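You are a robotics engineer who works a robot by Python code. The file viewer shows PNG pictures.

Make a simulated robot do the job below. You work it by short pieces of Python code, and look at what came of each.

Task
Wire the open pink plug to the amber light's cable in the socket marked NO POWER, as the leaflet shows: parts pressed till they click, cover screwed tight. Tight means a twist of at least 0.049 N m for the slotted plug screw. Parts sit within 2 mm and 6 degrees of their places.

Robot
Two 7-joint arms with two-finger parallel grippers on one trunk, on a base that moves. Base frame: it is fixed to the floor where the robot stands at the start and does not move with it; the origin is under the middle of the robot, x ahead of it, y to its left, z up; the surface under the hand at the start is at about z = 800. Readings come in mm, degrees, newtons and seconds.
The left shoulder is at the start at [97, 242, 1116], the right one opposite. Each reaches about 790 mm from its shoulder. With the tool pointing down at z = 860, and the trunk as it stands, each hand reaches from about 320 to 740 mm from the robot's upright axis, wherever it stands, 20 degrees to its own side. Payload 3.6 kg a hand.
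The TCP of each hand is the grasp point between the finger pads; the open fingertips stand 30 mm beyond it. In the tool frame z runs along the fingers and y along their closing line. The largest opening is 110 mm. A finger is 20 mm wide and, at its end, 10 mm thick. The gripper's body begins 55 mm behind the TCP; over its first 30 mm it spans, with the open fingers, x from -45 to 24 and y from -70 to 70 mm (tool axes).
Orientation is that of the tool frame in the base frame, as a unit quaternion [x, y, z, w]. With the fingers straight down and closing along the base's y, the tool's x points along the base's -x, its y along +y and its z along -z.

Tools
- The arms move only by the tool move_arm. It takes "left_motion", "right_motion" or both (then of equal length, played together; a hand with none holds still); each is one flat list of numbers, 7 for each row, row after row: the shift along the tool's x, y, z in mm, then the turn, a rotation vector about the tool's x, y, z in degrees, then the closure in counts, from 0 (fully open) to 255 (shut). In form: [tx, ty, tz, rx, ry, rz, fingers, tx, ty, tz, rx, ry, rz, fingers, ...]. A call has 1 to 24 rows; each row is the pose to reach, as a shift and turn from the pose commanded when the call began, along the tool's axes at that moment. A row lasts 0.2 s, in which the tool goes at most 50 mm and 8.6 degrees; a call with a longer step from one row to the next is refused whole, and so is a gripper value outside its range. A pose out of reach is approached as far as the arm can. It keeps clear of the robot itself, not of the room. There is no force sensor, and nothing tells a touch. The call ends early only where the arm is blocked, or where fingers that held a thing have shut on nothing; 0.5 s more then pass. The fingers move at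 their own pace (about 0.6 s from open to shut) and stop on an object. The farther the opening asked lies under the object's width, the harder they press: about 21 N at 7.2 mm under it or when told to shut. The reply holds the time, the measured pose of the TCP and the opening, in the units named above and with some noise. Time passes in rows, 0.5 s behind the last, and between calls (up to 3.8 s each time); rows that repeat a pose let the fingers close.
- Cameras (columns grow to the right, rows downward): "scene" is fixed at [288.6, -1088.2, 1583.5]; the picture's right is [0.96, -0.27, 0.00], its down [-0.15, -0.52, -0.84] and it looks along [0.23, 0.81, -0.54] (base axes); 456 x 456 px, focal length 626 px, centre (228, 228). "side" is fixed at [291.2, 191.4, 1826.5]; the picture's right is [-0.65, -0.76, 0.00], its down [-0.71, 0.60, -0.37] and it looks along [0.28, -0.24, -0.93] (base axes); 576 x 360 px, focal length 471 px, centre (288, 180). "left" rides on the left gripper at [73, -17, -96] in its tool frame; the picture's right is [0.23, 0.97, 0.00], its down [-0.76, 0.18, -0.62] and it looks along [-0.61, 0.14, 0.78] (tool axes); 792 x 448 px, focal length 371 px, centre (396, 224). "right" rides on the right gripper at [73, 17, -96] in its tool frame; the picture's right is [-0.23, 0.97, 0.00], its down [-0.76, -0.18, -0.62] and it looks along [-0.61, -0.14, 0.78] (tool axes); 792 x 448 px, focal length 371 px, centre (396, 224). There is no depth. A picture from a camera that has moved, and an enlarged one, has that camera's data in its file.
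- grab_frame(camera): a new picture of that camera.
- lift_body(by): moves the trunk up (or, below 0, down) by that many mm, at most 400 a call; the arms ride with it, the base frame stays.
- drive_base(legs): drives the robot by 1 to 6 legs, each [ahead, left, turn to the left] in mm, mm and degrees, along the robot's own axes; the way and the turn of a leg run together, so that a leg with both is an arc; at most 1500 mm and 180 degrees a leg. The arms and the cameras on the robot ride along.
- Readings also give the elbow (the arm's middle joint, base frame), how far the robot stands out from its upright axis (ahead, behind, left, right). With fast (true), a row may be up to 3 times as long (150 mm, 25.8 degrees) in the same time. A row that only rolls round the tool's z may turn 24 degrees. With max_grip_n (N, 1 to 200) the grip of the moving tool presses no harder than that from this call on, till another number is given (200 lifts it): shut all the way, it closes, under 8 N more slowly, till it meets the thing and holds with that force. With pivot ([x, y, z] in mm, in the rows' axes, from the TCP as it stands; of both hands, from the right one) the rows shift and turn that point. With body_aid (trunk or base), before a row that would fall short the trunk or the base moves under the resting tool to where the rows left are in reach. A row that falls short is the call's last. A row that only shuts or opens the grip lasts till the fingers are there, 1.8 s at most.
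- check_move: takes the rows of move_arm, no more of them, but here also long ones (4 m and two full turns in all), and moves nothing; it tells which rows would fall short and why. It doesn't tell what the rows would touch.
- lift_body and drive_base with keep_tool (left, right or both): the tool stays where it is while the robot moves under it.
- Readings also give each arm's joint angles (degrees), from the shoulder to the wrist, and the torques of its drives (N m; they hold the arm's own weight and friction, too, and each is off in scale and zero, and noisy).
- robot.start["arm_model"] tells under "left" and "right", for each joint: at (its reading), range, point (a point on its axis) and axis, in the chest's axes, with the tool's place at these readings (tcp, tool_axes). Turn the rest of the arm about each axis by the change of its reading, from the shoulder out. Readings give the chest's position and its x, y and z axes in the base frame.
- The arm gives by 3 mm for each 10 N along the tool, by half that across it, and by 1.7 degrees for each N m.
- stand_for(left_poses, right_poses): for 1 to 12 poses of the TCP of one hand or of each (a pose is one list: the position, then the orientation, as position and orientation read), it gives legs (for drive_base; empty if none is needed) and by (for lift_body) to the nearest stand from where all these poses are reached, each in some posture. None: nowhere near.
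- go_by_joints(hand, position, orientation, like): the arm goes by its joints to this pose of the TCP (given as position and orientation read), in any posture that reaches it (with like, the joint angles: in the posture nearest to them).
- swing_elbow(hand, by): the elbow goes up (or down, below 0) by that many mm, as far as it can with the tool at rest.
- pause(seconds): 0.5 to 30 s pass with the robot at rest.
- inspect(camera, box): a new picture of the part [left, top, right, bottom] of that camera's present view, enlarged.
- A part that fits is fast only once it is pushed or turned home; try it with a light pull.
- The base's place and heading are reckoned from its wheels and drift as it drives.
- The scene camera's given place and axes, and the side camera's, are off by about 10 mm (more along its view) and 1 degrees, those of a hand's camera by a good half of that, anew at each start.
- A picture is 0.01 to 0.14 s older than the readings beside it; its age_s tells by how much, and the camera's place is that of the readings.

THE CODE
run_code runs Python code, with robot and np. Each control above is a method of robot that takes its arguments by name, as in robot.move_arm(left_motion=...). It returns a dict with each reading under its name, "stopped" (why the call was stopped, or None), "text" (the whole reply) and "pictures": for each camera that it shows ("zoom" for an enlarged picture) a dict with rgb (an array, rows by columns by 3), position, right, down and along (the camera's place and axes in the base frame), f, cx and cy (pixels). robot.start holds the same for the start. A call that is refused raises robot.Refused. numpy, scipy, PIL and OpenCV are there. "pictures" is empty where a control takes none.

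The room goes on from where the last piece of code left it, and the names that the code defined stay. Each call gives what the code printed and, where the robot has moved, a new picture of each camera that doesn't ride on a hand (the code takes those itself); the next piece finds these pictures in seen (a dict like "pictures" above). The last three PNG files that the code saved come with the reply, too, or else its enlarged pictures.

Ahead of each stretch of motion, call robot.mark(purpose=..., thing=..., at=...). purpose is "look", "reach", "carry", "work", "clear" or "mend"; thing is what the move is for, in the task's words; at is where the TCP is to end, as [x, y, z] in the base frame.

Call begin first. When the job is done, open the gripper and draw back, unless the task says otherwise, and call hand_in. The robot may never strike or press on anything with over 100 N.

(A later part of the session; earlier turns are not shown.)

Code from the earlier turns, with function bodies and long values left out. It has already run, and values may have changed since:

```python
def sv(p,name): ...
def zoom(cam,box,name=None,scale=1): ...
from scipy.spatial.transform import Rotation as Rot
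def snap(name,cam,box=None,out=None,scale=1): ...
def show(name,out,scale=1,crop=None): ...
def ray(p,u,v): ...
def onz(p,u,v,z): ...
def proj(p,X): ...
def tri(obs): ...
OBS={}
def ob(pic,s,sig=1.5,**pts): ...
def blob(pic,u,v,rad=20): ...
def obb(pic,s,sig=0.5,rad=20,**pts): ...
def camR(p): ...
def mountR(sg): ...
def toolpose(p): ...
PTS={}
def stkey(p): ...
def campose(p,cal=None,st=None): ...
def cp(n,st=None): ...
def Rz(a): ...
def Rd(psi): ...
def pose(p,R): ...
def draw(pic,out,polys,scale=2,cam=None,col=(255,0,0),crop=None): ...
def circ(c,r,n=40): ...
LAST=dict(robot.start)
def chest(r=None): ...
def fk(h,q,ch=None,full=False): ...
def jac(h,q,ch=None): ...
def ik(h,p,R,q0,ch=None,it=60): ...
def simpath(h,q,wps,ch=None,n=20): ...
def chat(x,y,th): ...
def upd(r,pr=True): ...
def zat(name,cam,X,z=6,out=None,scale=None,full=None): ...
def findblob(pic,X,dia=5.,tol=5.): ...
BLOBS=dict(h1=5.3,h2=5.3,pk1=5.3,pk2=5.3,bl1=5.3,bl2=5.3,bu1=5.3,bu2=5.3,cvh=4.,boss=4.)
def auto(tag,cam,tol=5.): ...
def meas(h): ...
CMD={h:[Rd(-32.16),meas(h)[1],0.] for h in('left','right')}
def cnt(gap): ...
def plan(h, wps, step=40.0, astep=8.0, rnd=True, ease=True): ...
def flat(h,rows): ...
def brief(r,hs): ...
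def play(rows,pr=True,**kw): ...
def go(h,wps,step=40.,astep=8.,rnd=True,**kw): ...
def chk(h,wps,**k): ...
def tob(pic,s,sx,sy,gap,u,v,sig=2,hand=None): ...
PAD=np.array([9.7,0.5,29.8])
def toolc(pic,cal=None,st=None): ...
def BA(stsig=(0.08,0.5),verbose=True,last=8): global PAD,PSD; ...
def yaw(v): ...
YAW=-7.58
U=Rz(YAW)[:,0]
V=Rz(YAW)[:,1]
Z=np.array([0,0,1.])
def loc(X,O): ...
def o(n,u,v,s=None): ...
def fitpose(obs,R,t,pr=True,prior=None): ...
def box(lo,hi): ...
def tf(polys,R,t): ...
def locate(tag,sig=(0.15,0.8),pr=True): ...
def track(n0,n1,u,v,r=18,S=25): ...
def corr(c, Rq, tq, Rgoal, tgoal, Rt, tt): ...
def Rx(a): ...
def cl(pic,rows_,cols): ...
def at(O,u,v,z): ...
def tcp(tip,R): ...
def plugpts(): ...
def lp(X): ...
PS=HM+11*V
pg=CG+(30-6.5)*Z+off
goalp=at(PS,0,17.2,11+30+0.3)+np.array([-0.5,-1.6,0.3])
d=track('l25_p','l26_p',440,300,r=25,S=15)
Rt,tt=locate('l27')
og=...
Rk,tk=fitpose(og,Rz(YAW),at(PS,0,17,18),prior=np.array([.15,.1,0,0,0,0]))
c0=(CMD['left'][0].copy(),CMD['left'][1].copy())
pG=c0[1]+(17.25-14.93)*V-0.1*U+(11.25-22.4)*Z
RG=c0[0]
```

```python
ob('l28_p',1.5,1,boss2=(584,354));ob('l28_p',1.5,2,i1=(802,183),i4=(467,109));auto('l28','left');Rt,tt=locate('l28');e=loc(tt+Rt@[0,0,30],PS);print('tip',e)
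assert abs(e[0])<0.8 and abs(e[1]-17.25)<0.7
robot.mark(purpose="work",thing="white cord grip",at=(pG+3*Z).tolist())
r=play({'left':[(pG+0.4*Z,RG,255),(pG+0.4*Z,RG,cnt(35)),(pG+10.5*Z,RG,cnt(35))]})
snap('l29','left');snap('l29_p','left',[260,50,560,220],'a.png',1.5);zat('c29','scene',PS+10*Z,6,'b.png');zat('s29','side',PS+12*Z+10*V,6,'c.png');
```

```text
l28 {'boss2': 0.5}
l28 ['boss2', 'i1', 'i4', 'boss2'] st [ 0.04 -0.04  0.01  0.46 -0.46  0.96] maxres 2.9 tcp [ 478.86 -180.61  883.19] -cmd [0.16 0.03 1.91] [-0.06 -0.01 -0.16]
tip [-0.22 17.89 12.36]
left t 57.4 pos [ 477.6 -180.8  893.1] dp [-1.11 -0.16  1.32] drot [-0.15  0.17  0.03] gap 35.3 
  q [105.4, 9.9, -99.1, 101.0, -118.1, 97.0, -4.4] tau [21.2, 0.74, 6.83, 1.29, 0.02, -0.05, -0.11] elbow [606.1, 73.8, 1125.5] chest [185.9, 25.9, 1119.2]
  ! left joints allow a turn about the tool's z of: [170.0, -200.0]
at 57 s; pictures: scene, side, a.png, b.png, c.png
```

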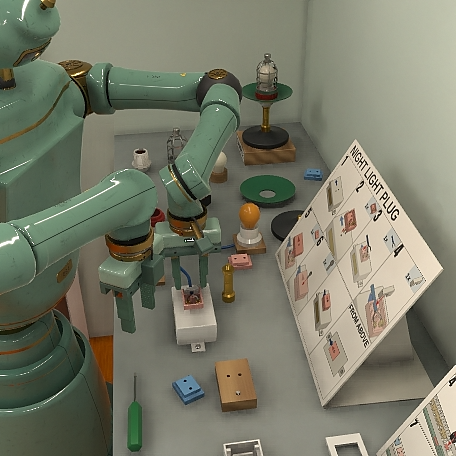

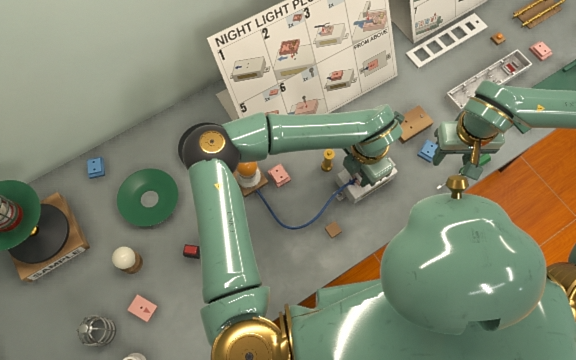

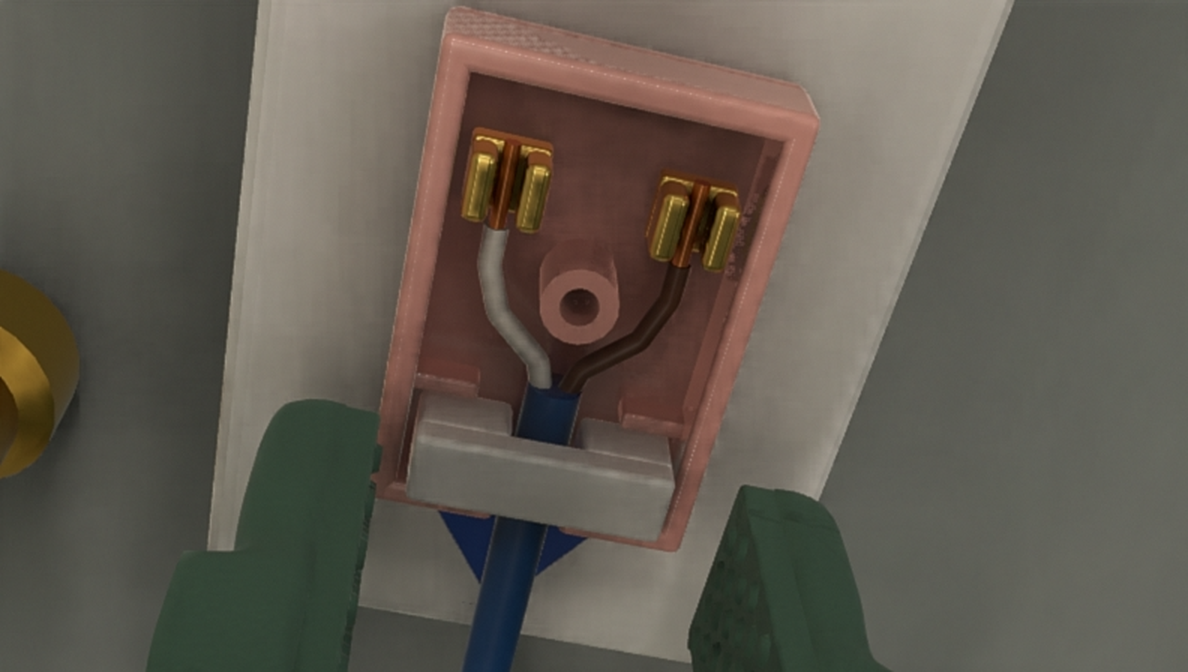

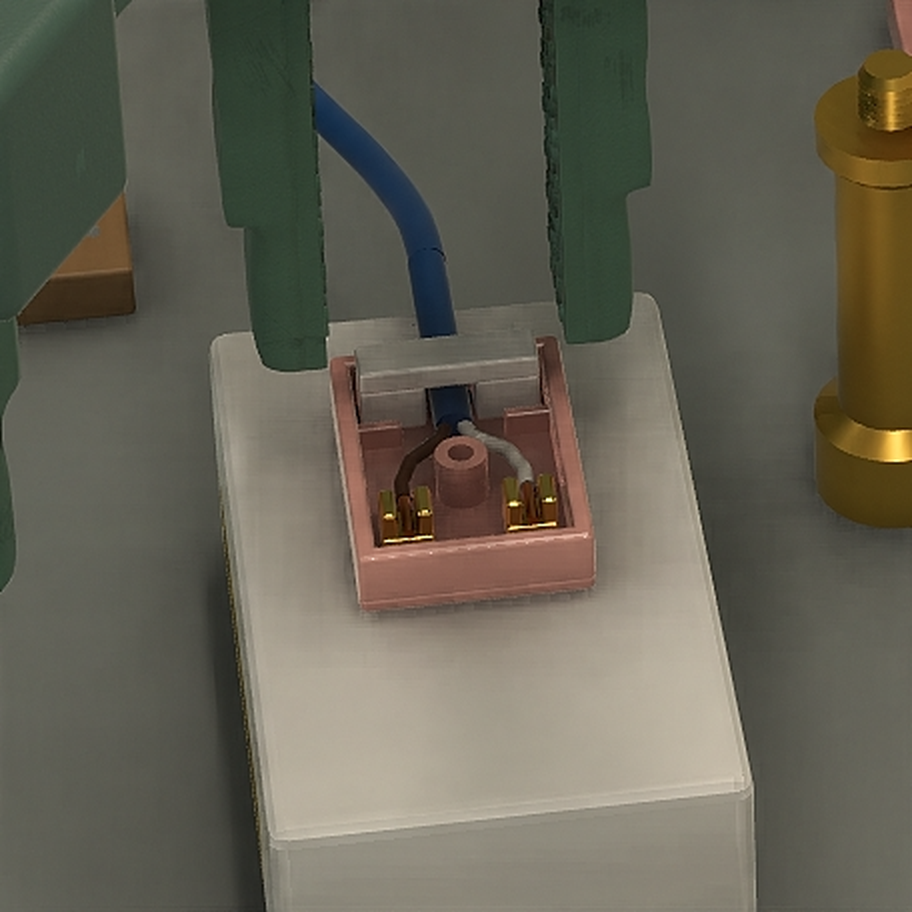

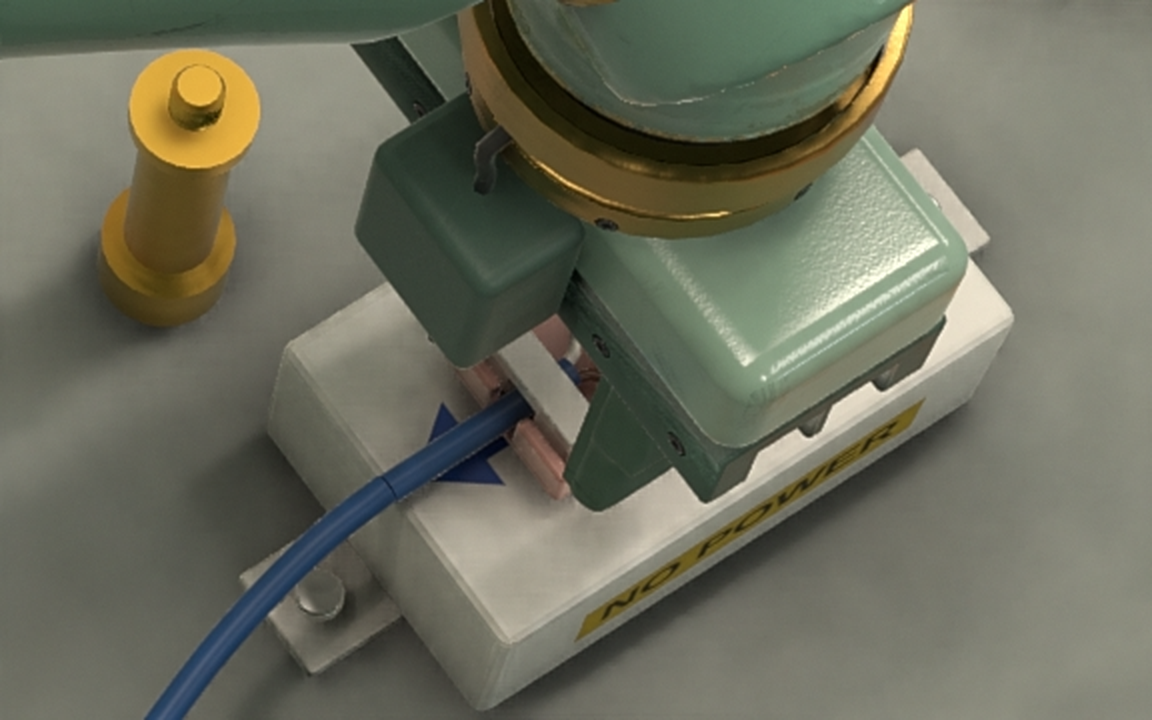

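```python
OBS.pop(('l28_boss2','boss2'));BLOBS.pop('boss2')
pP=pG-0.4*V
r=play({'left':[(pP+10.5*Z,RG,cnt(12))]+[(pP+h*Z,RG,cnt(12)) for h in(7.5,5,3,1,-1,-2.8)]})
snap('l30','left');snap('l30_p','left',[260,50,560,220],'a.png',1.5);zat('c30','scene',PS+10*Z,6,'b.png');zat('s30','side',PS+12*Z+10*V,6,'c.png');
```

```text
left t 59.2 pos [ 478.6 -181.1  887.3] dp [-0.05 -0.06  8.82] drot [-0.16  0.01  0.03] gap 12.1 
  q [104.6, 9.7, -99.6, 100.7, -118.8, 96.3, -4.0] tau [11.4, -1.59, 1.56, 1.22, 0.05, -0.39, -0.03] elbow [605.8, 73.5, 1124.9] chest [185.8, 25.0, 1120.3]
  ! left joints allow a turn about the tool's z of: [170.0, -200.0]
at 59 s; pictures: scene, side, a.png, b.png, c.png
```

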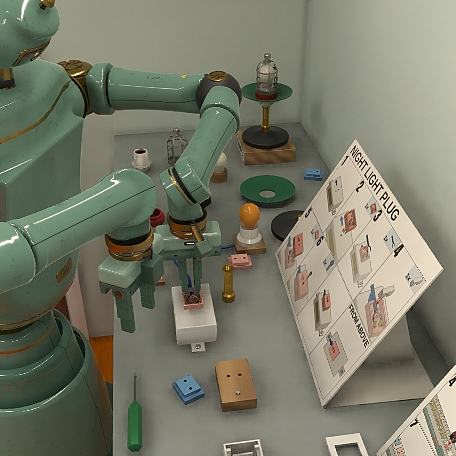

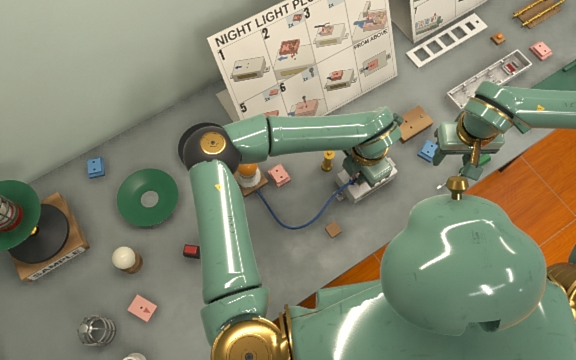

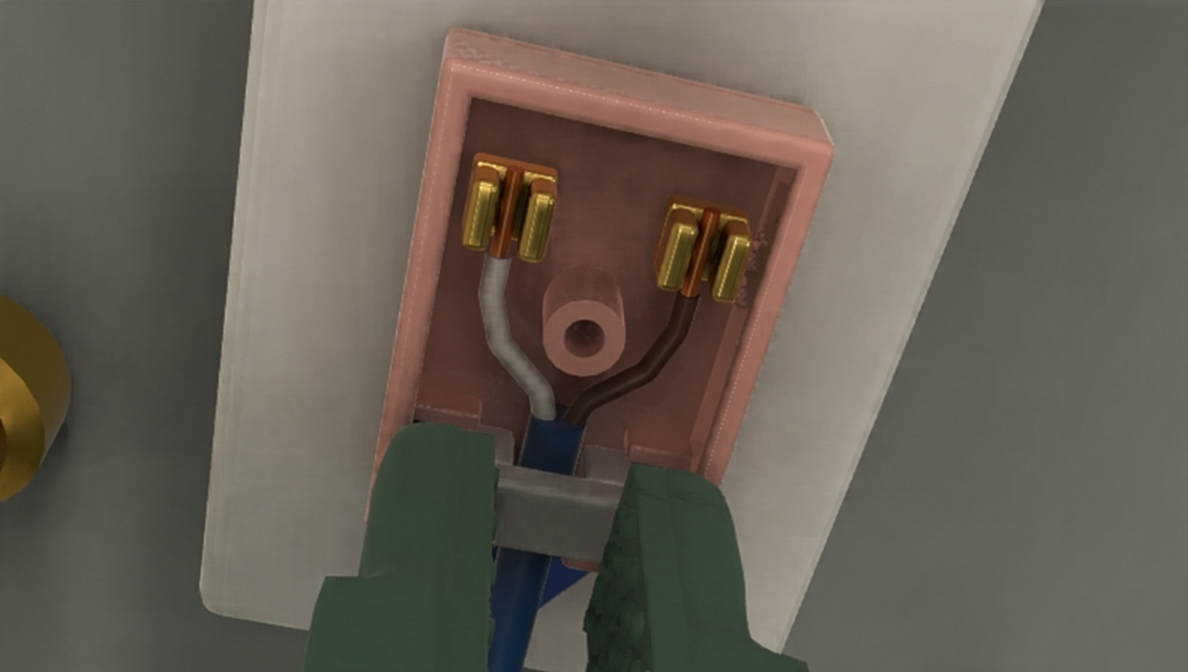

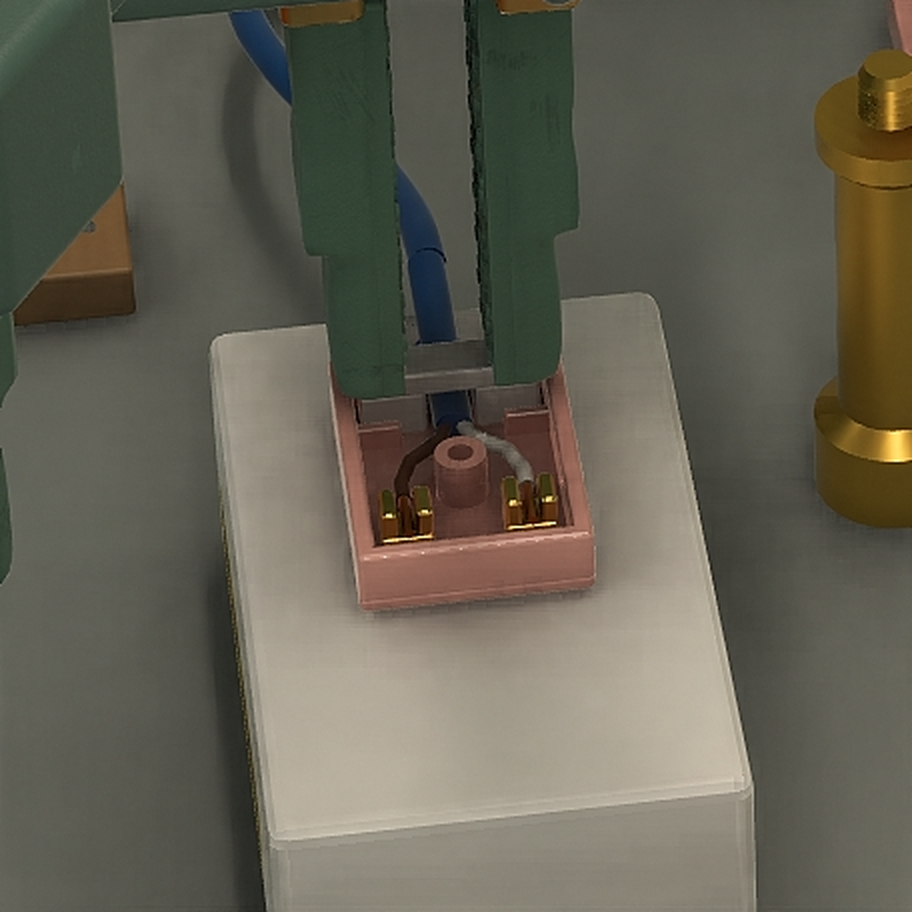

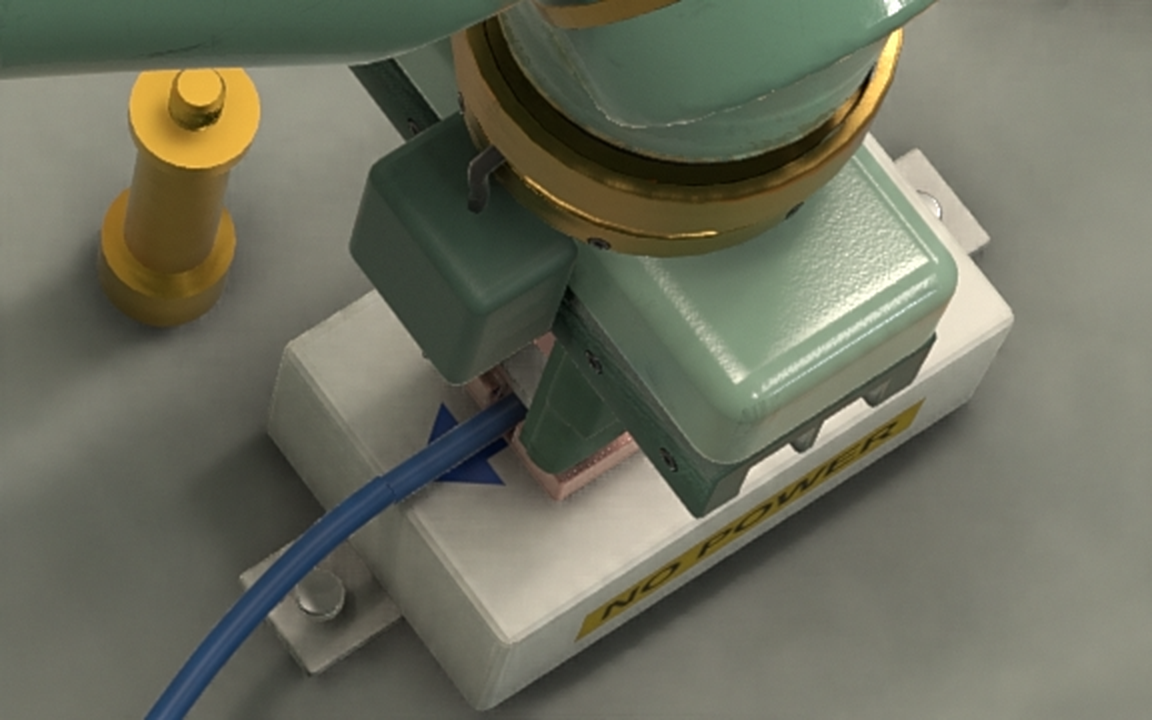

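```python
def ony(c,u,v,y,O=None):
    O=PS if O is None else O;p,d=ray(c,u,v);return loc(p+d*(y-(p-O)@V)/(d@V),O)
PC=np.mean([PTS[k] for k in('p1','p2','p3','p4')],0);PC[2]=PTS['b1'][2]
print('floor',ony(*o('c2_f',430,474),24.7,PC),ony(*o('c2_f',370,495),22,PC),ony(*o('c13',380,385),22),ony(*o('c13',380,341),24.7))
print('part top rear',ony(*o('c30',470,339),21.1),'notch',ony(*o('c30',452,391),13.3),'before',ony(*o('c29',480,334),21.1),ony(*o('c29',452,386),13.3),'foot before',ony(*o('c29',412,424),13.3),'foot now',ony(*o('c30',412,429),13.3))
ob('l30_p',1.5,1,boss2=(583.5,338.5));ob('l30_p',1.5,2,i1=(798,170),i4=(471,96));auto('l30','left');Rt,tt=locate('l30');print('tip',loc(tt+Rt@[0,0,30],PS))
for a,b in[((514,434),(478,424)),((588,447),(429,428)),((515,465),(477,389)),((587,477),(428,393))]:
    X,e=tri([o('l30_p',*a),o('c30',*b)]);print(loc(X,PS),e)
show('c30','a.png',6,(150,150,310,290));show('c29','b.png',6,(150,150,310,290))
```

```text
floor [-0.01 24.7   2.99] [-8.96 22.    3.01] [-8.7  22.    4.05] [-8.13 24.7  10.63]
part top rear [ 3.92 21.1  14.7 ] notch [ 0.16 13.3  11.07] before [ 5.52 21.1  15.49] [ 0.2  13.3  12.06] foot before [-6.34 13.3   5.35] foot now [-6.39 13.3   4.36]
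l30 {'pk1': 2.2, 'pk2': 2.2}
l30 ['boss2', 'i1', 'i4', 'pk1', 'pk2'] st [-0.15 -0.01  0.11  0.76 -1.63 -0.7 ] maxres 0.8 tcp [ 478.73 -180.31  885.12] -cmd [0.07 0.72 6.65] [-0.35 -0.06  0.08]
tip [-0.35 18.02 14.3 ]
[ 3.85 13.34  3.98] [0.07, 0.07]
[-3.99 12.58  4.92] [0.23, 0.23]
[ 3.85 12.81 11.43] [0.18, 0.18]
[-3.72 12.27 12.06] [0.09, 0.09]
at 59 s; pictures: a.png, b.png
```

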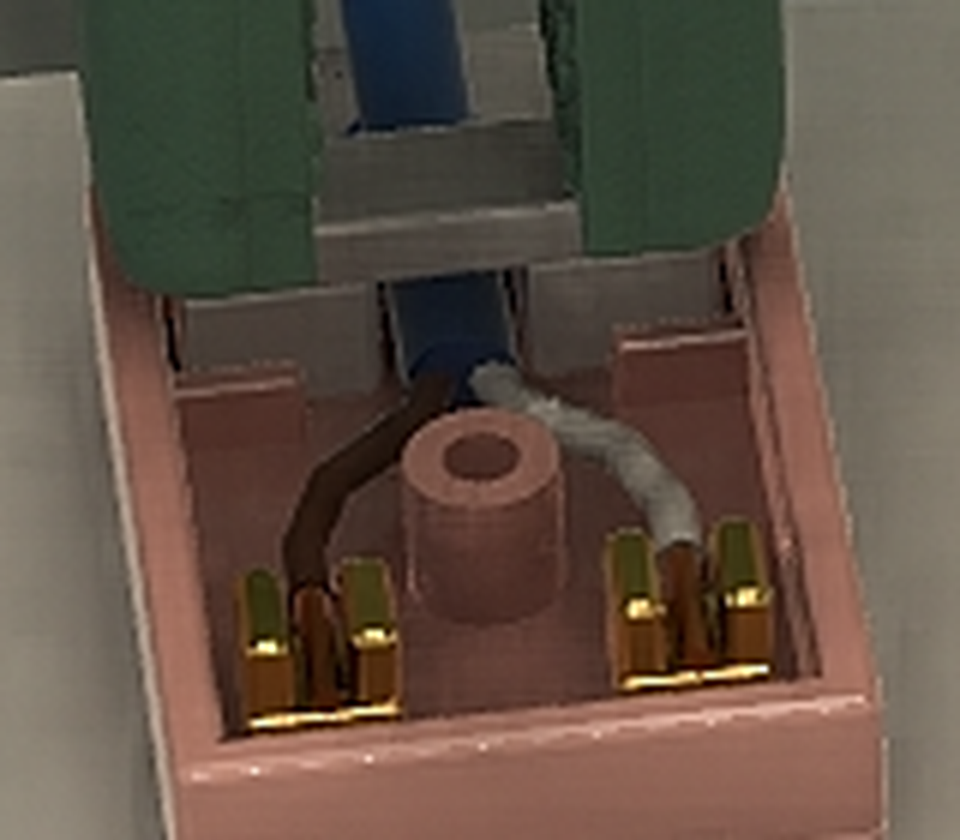

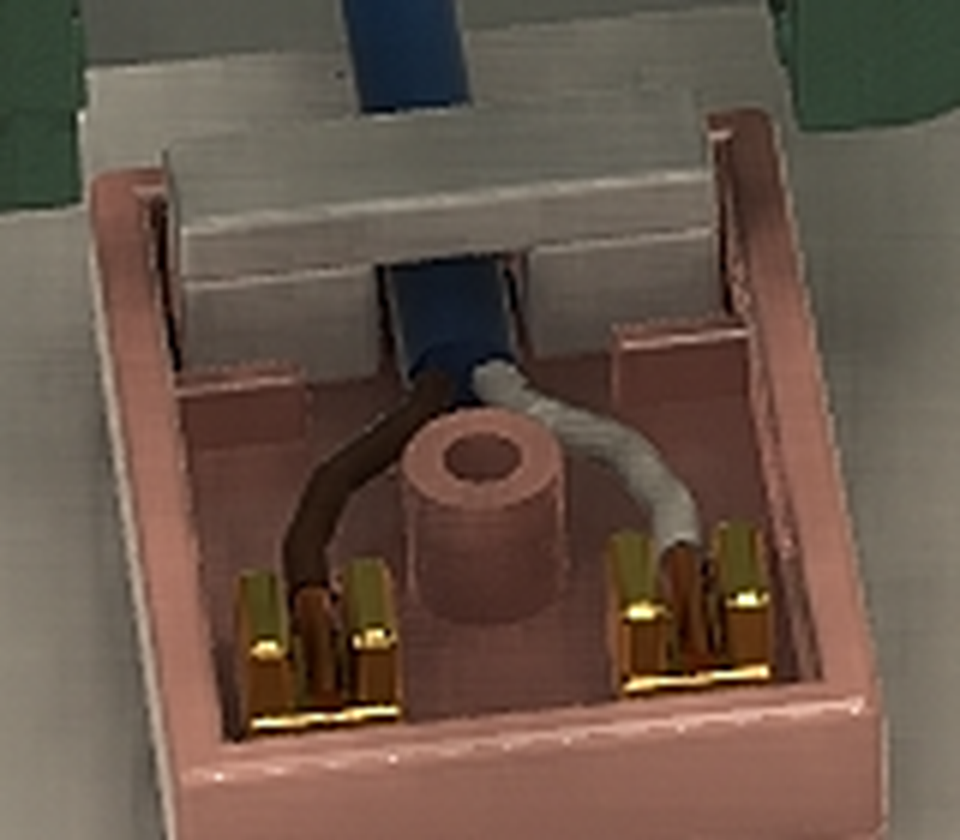

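```python
r=play({'left':[(pP+2*Z,RG,cnt(12)),(pP+7*Z,RG,cnt(12)),(pP+7*Z,RG,cnt(35)),(pP+3*Z+.2*U,RG,cnt(35)),(pP+0*Z+.2*U,RG,cnt(35)),(pP+0*Z+.2*U,RG,255)]})
zat('c31','scene',PS+10*Z,6);print('part vs pressed',track('c30','c31',226,190,r=9,S=8))
r=play({'left':[(pP+1.6*Z+.2*U,RG,255)]})
zat('c32','scene',PS+10*Z,6);print('part',track('c31','c32',226,190,r=9,S=8),'finger',track('c31','c32',135,139,r=9,S=8),'boss',track('c31','c32',230,227,r=9,S=8))
show('c31','a.png',5,(120,120,320,300));show('c32','b.png',5,(120,120,320,300))
```

```text
left t 61.2 pos [ 479.  -181.2  883.2] dp [ 0.15 -0.14  1.92] drot [0.09 0.08 0.03] gap 26.9 
  q [104.4, 9.5, -99.9, 100.3, -118.8, 96.2, -4.0] tau [20.07, -0.18, 6.15, 1.6, 0.1, -0.13, -0.1] elbow [608.7, 72.7, 1120.9] chest [185.8, 25.7, 1119.6]
  ! left joints allow a turn about the tool's z of: [170.0, -200.0]
part vs pressed (array([0.13, 0.02]), np.float32(0.9474704))
left t 61.6 pos [ 479.  -181.1  883.2] dp [ 0.15 -0.04  0.32] drot [0.09 0.08 0.03] gap 26.9 
  q [104.4, 9.6, -99.8, 100.6, -118.8, 96.2, -3.9] tau [22.59, 0.11, 7.27, 1.74, 0.32, 0.29, -0.11] elbow [608.7, 72.7, 1120.9] chest [186.8, 24.8, 1119.6]
  ! left joints allow a turn about the tool's z of: [170.0, -200.0]
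part (array([-0.29, -0.01]), np.float32(0.9890069)) finger (array([ 0.01, -0.13]), np.float32(0.9895821)) boss (array([-0.01, -0.03]), np.float32(0.99575824))
at 62 s; pictures: scene, side, a.png, b.png
```

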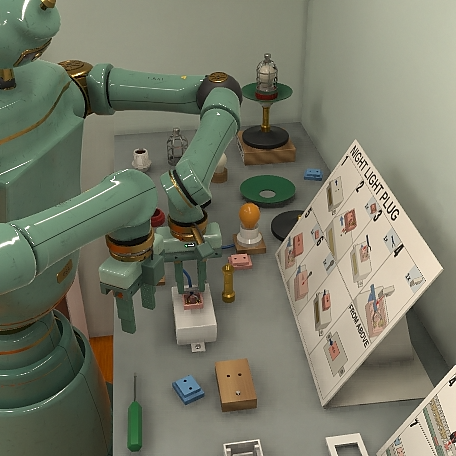

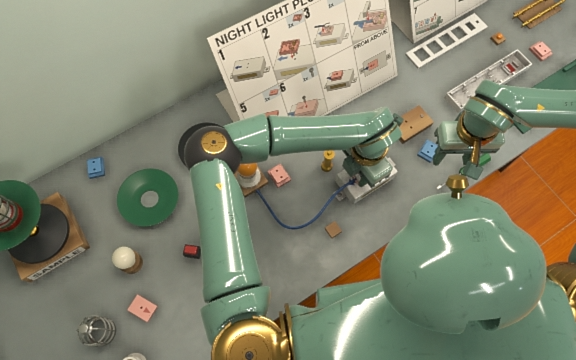

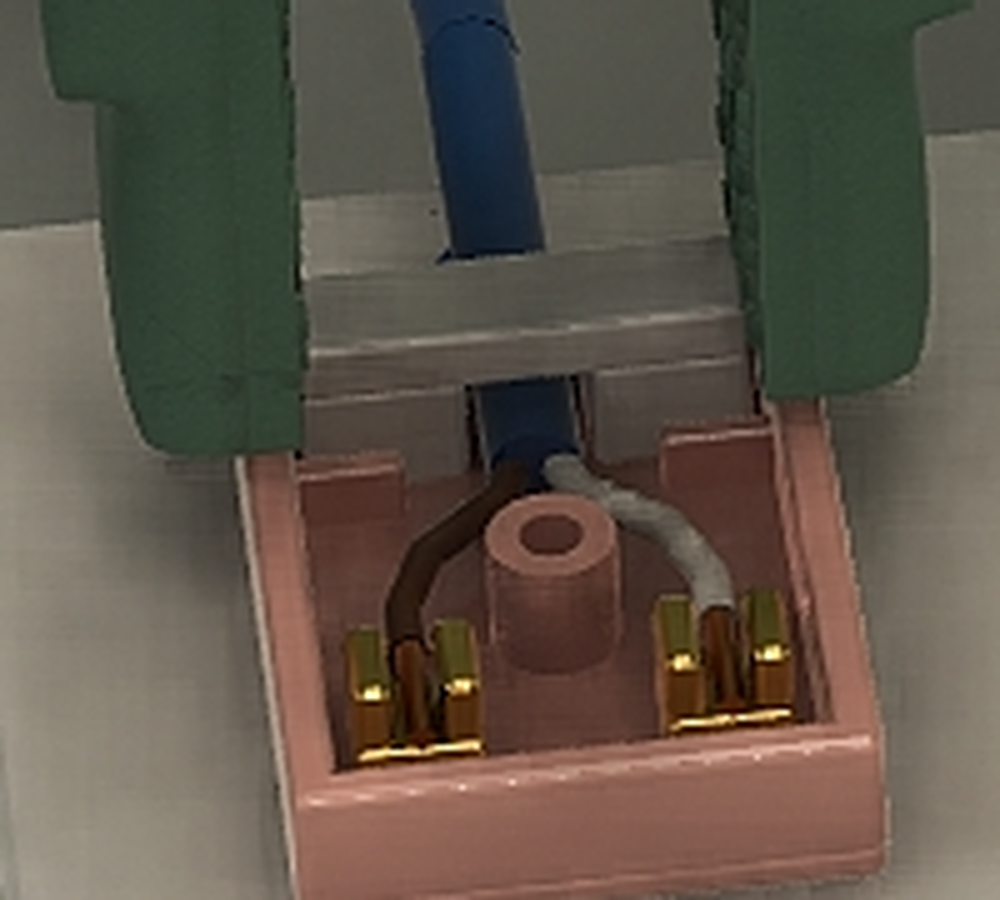

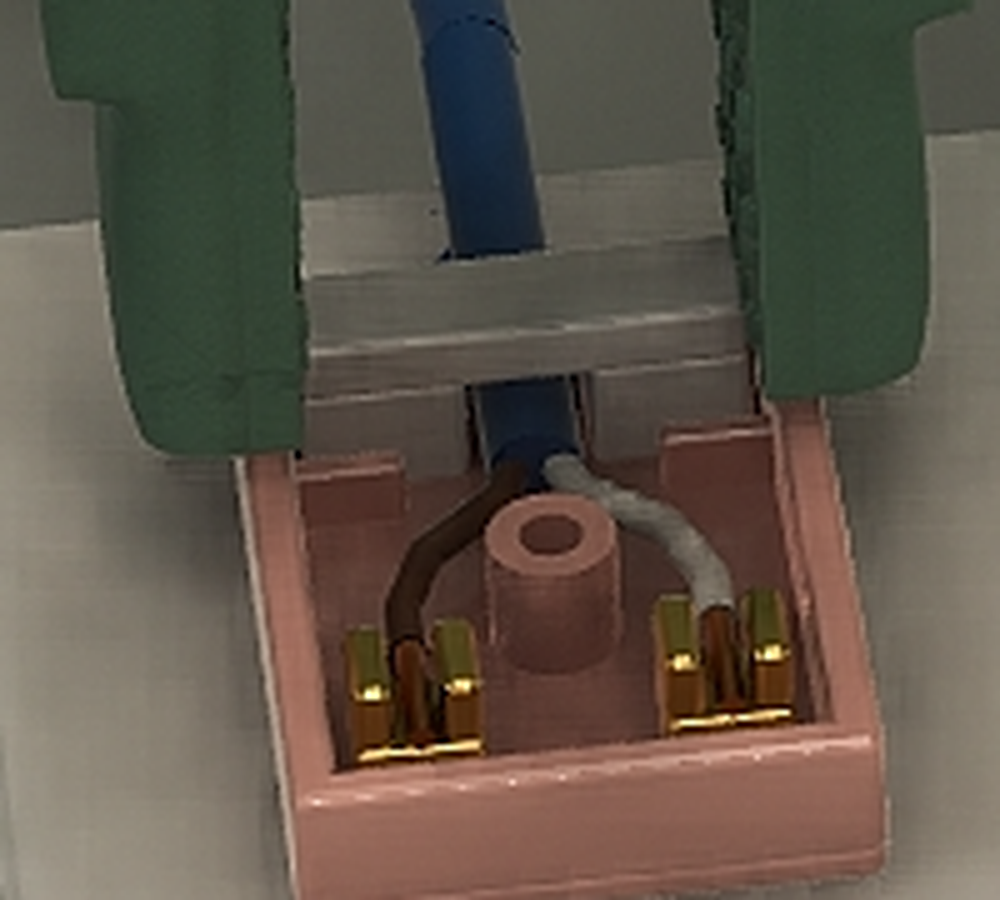

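```python
snap('s_cage','side',[65,290,177,360],'a.png',2);snap('c_cage','scene',[130,115,230,215],'b.png',2)
CV=np.mean([PTS['cv%d'%i] for i in(1,2,3,4)],0);cvy=yaw(PTS['cv1']+PTS['cv2']-PTS['cv3']-PTS['cv4'])%360;print(CV,cvy,Rz(cvy-90).T@(PTS['cvh']-CV))
```

```text
[569.48 345.59 810.02] 200.3014819844179 [ 0.17 -1.97 -0.01]
at 62 s; pictures: a.png, b.png
```

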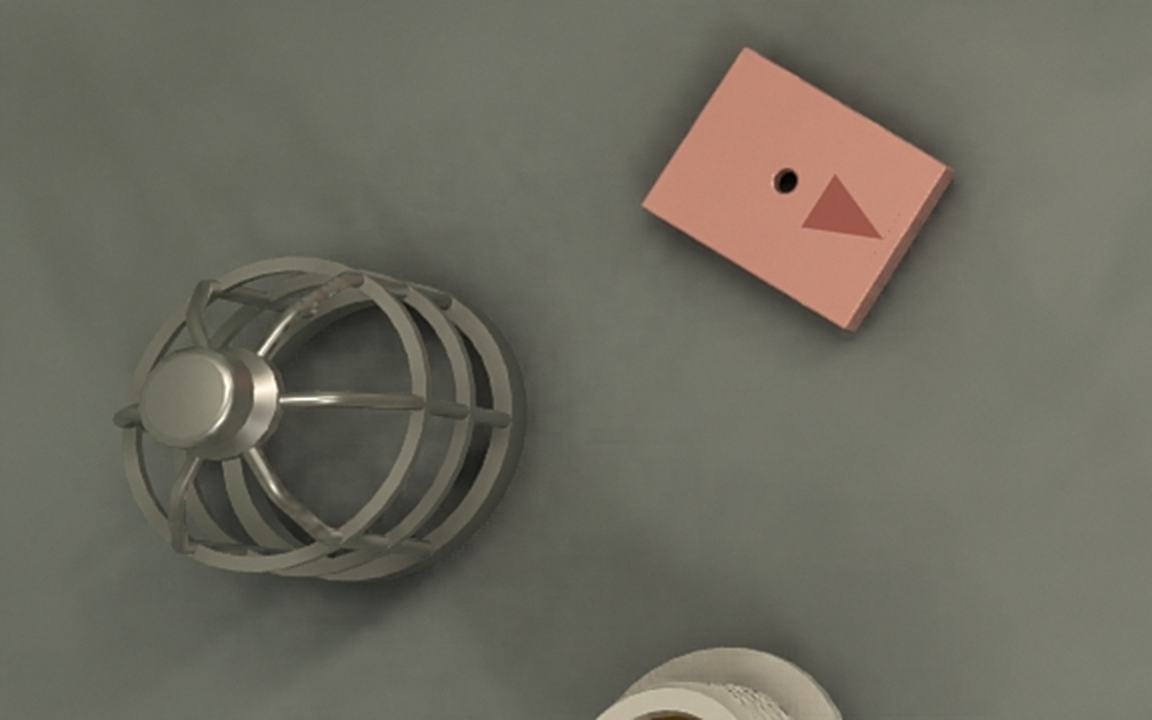

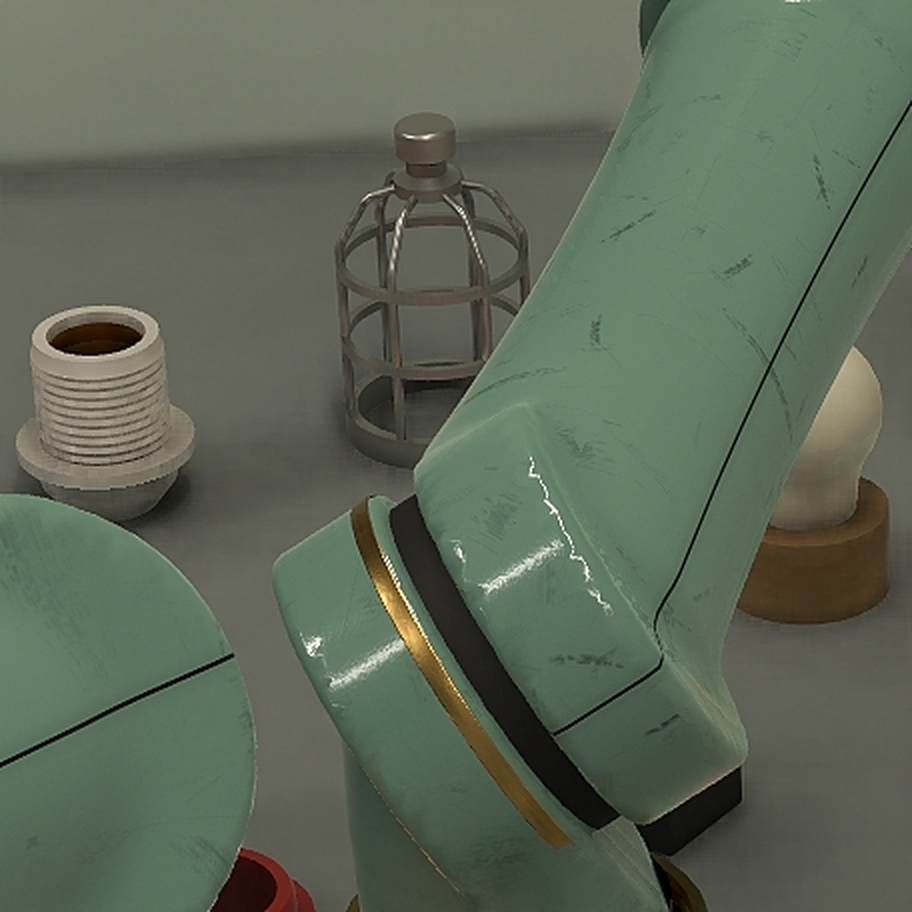

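```python
KN,e=tri([o('s_cage',186,395),o('c_cage',425,124)]);print(KN,e)
Rcv=Rd(cvy);pc=CV+(30-6.3)*Z;print('knob in tool',Rcv.T@(KN-pc))
print('left wall',onz(*o('c_cage',300,150),799),onz(*o('c_samp',700,563),799))
print('cover side',[tri([o('c0_cover',*uv)]+[(dict(position=PTS['cv1']+500*Z,along=-Z,right=np.array([1,0,0.]),down=np.array([0,-1,0.]),f=1,cx=0,cy=0),0,0)])[0] for uv in[(300,477),(301,509)]])
w=[(pP+55*Z,RG,cnt(36)),([560,-80,965],Rd(100),cnt(50)),([635,120,965],Rd(150)),([610,290,950],Rd(192)),(pc+65*Z,Rcv),(pc+36*Z,Rcv)]
chk('left',w+[(pc,)])
simpath('left',LAST['left_joint angles'],[(x[0],x[1]) for x in w]+[(pc,Rcv)]);
```

```text
[587.04 436.79 897.78] [0.03, 0.03]
knob in tool [ 48.11 -79.44 -64.06]
left wall [584.12 645.13 799.  ] [1004.64  583.27  799.  ]
cover side [array([552.53, 320.31, 809.96]), array([552.41, 320.33, 802.14])]
21 every row is in reach
left [ 478.65 -181.04  936.28] [ 110.   10.  -96.  101. -115.  101.   -7.] err 0.0 0.0 elbow [ 608.   77. 1155.]
left [560. -80. 965.] [ 114.   33.  -96.  113. -114.  104.   -1.] err 0.0 0.0 elbow [ 640.  198. 1168.]
left [635. 120. 965.] [ 117.   73.  -99.  127. -120.  112.   19.] err 0.0 0.0 elbow [ 583.  405. 1142.]
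left [610. 290. 950.] [ 118.  109.  -96.  134. -131.  123.   27.] err 0.0 0.0 elbow [ 434.  515. 1093.]
left [569.48 345.59 898.72] [ 115.  125. -103.  138. -135.  115.   27.] err 0.0 0.0 elbow [ 346.  530. 1073.]
left [569.48 345.59 869.72] [ 117.  126. -111.  137. -137.  109.   30.] err 0.0 0.0 elbow [ 345.  529. 1066.]
left [569.48 345.59 833.72] [ 118.  126. -120.  135. -140.  103.   33.] err 0.0 0.0 elbow [ 346.  527. 1057.]
at 62 s; pictures: scene, side
```

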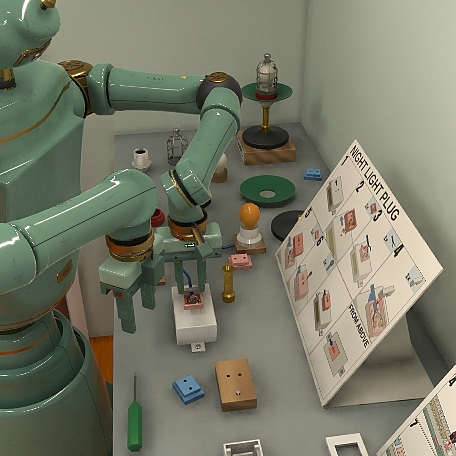

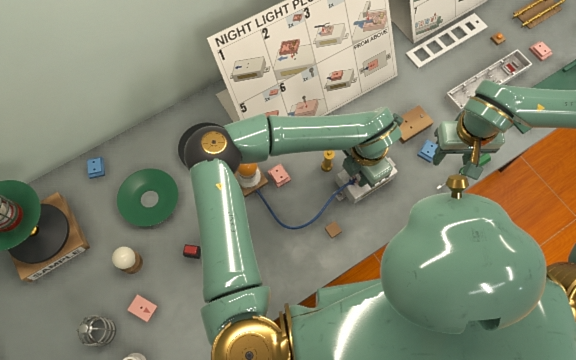

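```python
robot.mark(purpose="clear",thing="white cord grip",at=(pP+55*Z).tolist())
r=play({'left':[(pP+0.5*Z+.2*U,RG,cnt(36))]},pr=False)
robot.mark(purpose="reach",thing="plug cover",at=pc.tolist())
r=go('left',w)
auto('l33','left');locate('l33');show('l33','a.png')
zat('l33_p','left',CV,2.6,'b.png');zat('c33','scene',CV+[0,0,15],6,'c.png');zat('s33','side',PS+12*Z+10*V,6);zat('c33p','scene',PS+10*Z,6);
```

```text
left t 67.0 pos [569.6 345.4 872.1] dp [ 0.12 -0.19  2.38] drot [ 0.    0.   -0.15] gap 51.1 
  q [115.7, 125.8, -109.2, 137.4, -136.7, 109.5, 29.9] tau [-2.9, -2.3, 4.77, 2.47, -0.14, -0.16, -0.03] elbow [343.4, 528.2, 1066.7] chest [186.5, 25.1, 1119.5]
  ! left joints allow a turn about the tool's z of: [220.0, -160.0]
l33 {'cvh': 1.0}
l33 ['cvh'] st [ 0.02 -0.07  0.01  0.63  0.16 -0.3 ] maxres 0.1 tcp [568.45 345.45 871.11] -cmd [-1.03 -0.13  1.38] [-0.04 -0.1  -0.12]
at 67 s; pictures: scene, side, a.png, b.png, c.png
```

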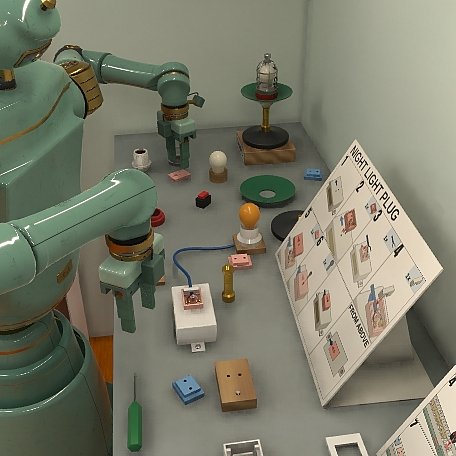

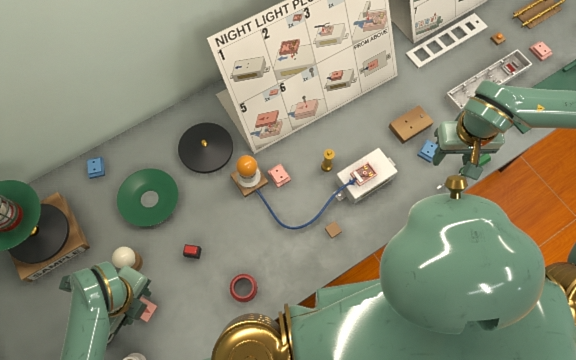

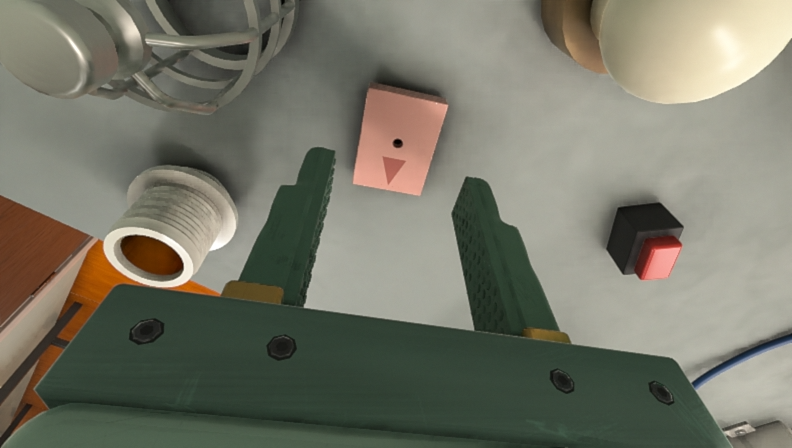

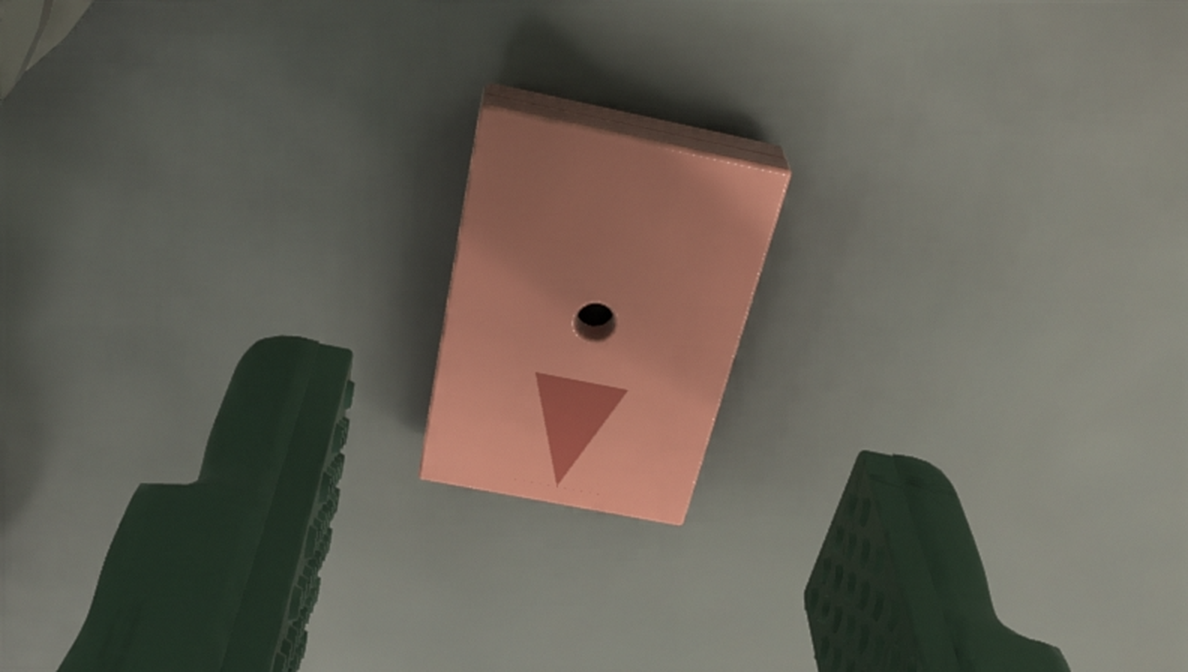

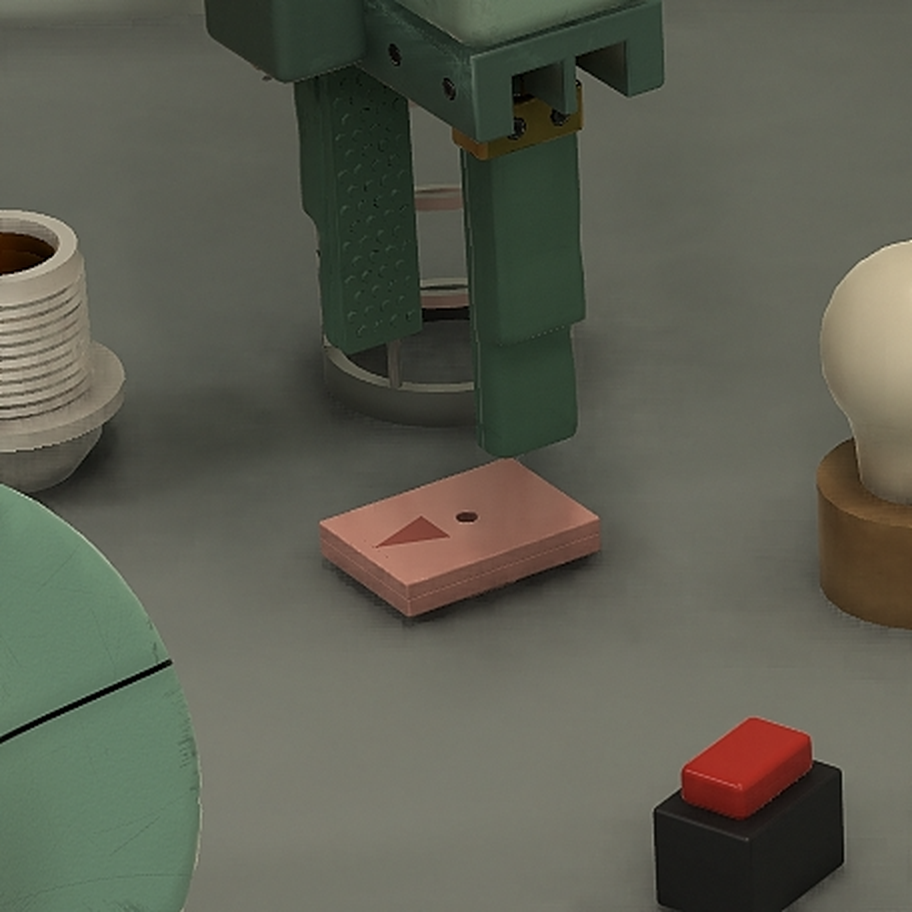

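```python
OBS.pop(('l33_cvh','cvh'));BLOBS.pop('cvh')
ob('l33_p',1.5,1.2,cv1=(683,525),cv2=(420,479),cv3=(480,105),cv4=(792,173),cvt=(557,487),cvh=(595,322));Rt,tt=locate('l33')
print('scene check',[proj(cp('c33'),tt+Rt@[s*PAD[0],-(25.5+PAD[1]),PAD[2]])*2 for s in(-1,1)])
off=CMD['left'][1]-tt;pc=CV+(30-7.0)*Z+off+0.3*Z
rows=plan('left',[(pc,Rcv,cnt(46))],step=16);rows+=[(pc,Rcv,255)]
r=play({'left':rows})
snap('l34','left');snap('l34_p','left',[260,90,560,260],'a.png',1.5);zat('c34','scene',CV+[0,0,15],6,'b.png');
goalp=at(PS,0,0,12+30)+np.array([-0.1,-0.6,-0.8])
robot.mark(purpose="carry",thing="plug cover",at=goalp.tolist())
assert 33<LAST['left_finger_gap']<37
r=go('left',[(pc+40*Z,)],step=20)
snap('l35_p','left',[260,90,560,260],'c.png',1.5)
```

```text
l33 ['cv1', 'cv2', 'cv3', 'cv4', 'cvt', 'cvh'] st [ 0.02 -0.11 -0.11  0.86  0.   -0.35] maxres 2.3 tcp [568.64 345.42 871.02] -cmd [-0.84 -0.16  1.3 ] [-0.05 -0.13 -0.24]
scene check [array([345.63, 360.87]), array([421.53, 335.76])]
left t 68.9 pos [569.  347.3 834.1] dp [-1.32  1.55  2.07] drot [0.09 0.13 0.09] gap 35.6 
  q [117.9, 125.6, -118.8, 134.9, -139.9, 102.9, 32.7] tau [-1.94, -3.54, 4.93, 2.43, -0.04, -0.06, -0.05] elbow [345.8, 526.7, 1056.1] chest [186.3, 25.1, 1119.7]
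  ! left joints allow a turn about the tool's z of: [230.0, -160.0]
left t 69.9 pos [568.7 347.6 873.6] dp [-1.62  1.85  1.57] drot [0.09 0.13 0.09] gap 35.6 
  q [116.4, 125.8, -109.2, 137.0, -137.1, 110.7, 29.1] tau [-2.54, -3.37, 4.62, 2.06, -0.03, -0.09, -0.07] elbow [343.4, 528.5, 1064.8] chest [186.4, 25.1, 1119.5]
  ! left joints allow a turn about the tool's z of: [220.0, -160.0]
at 70 s; pictures: scene, side, a.png, b.png, c.png
```

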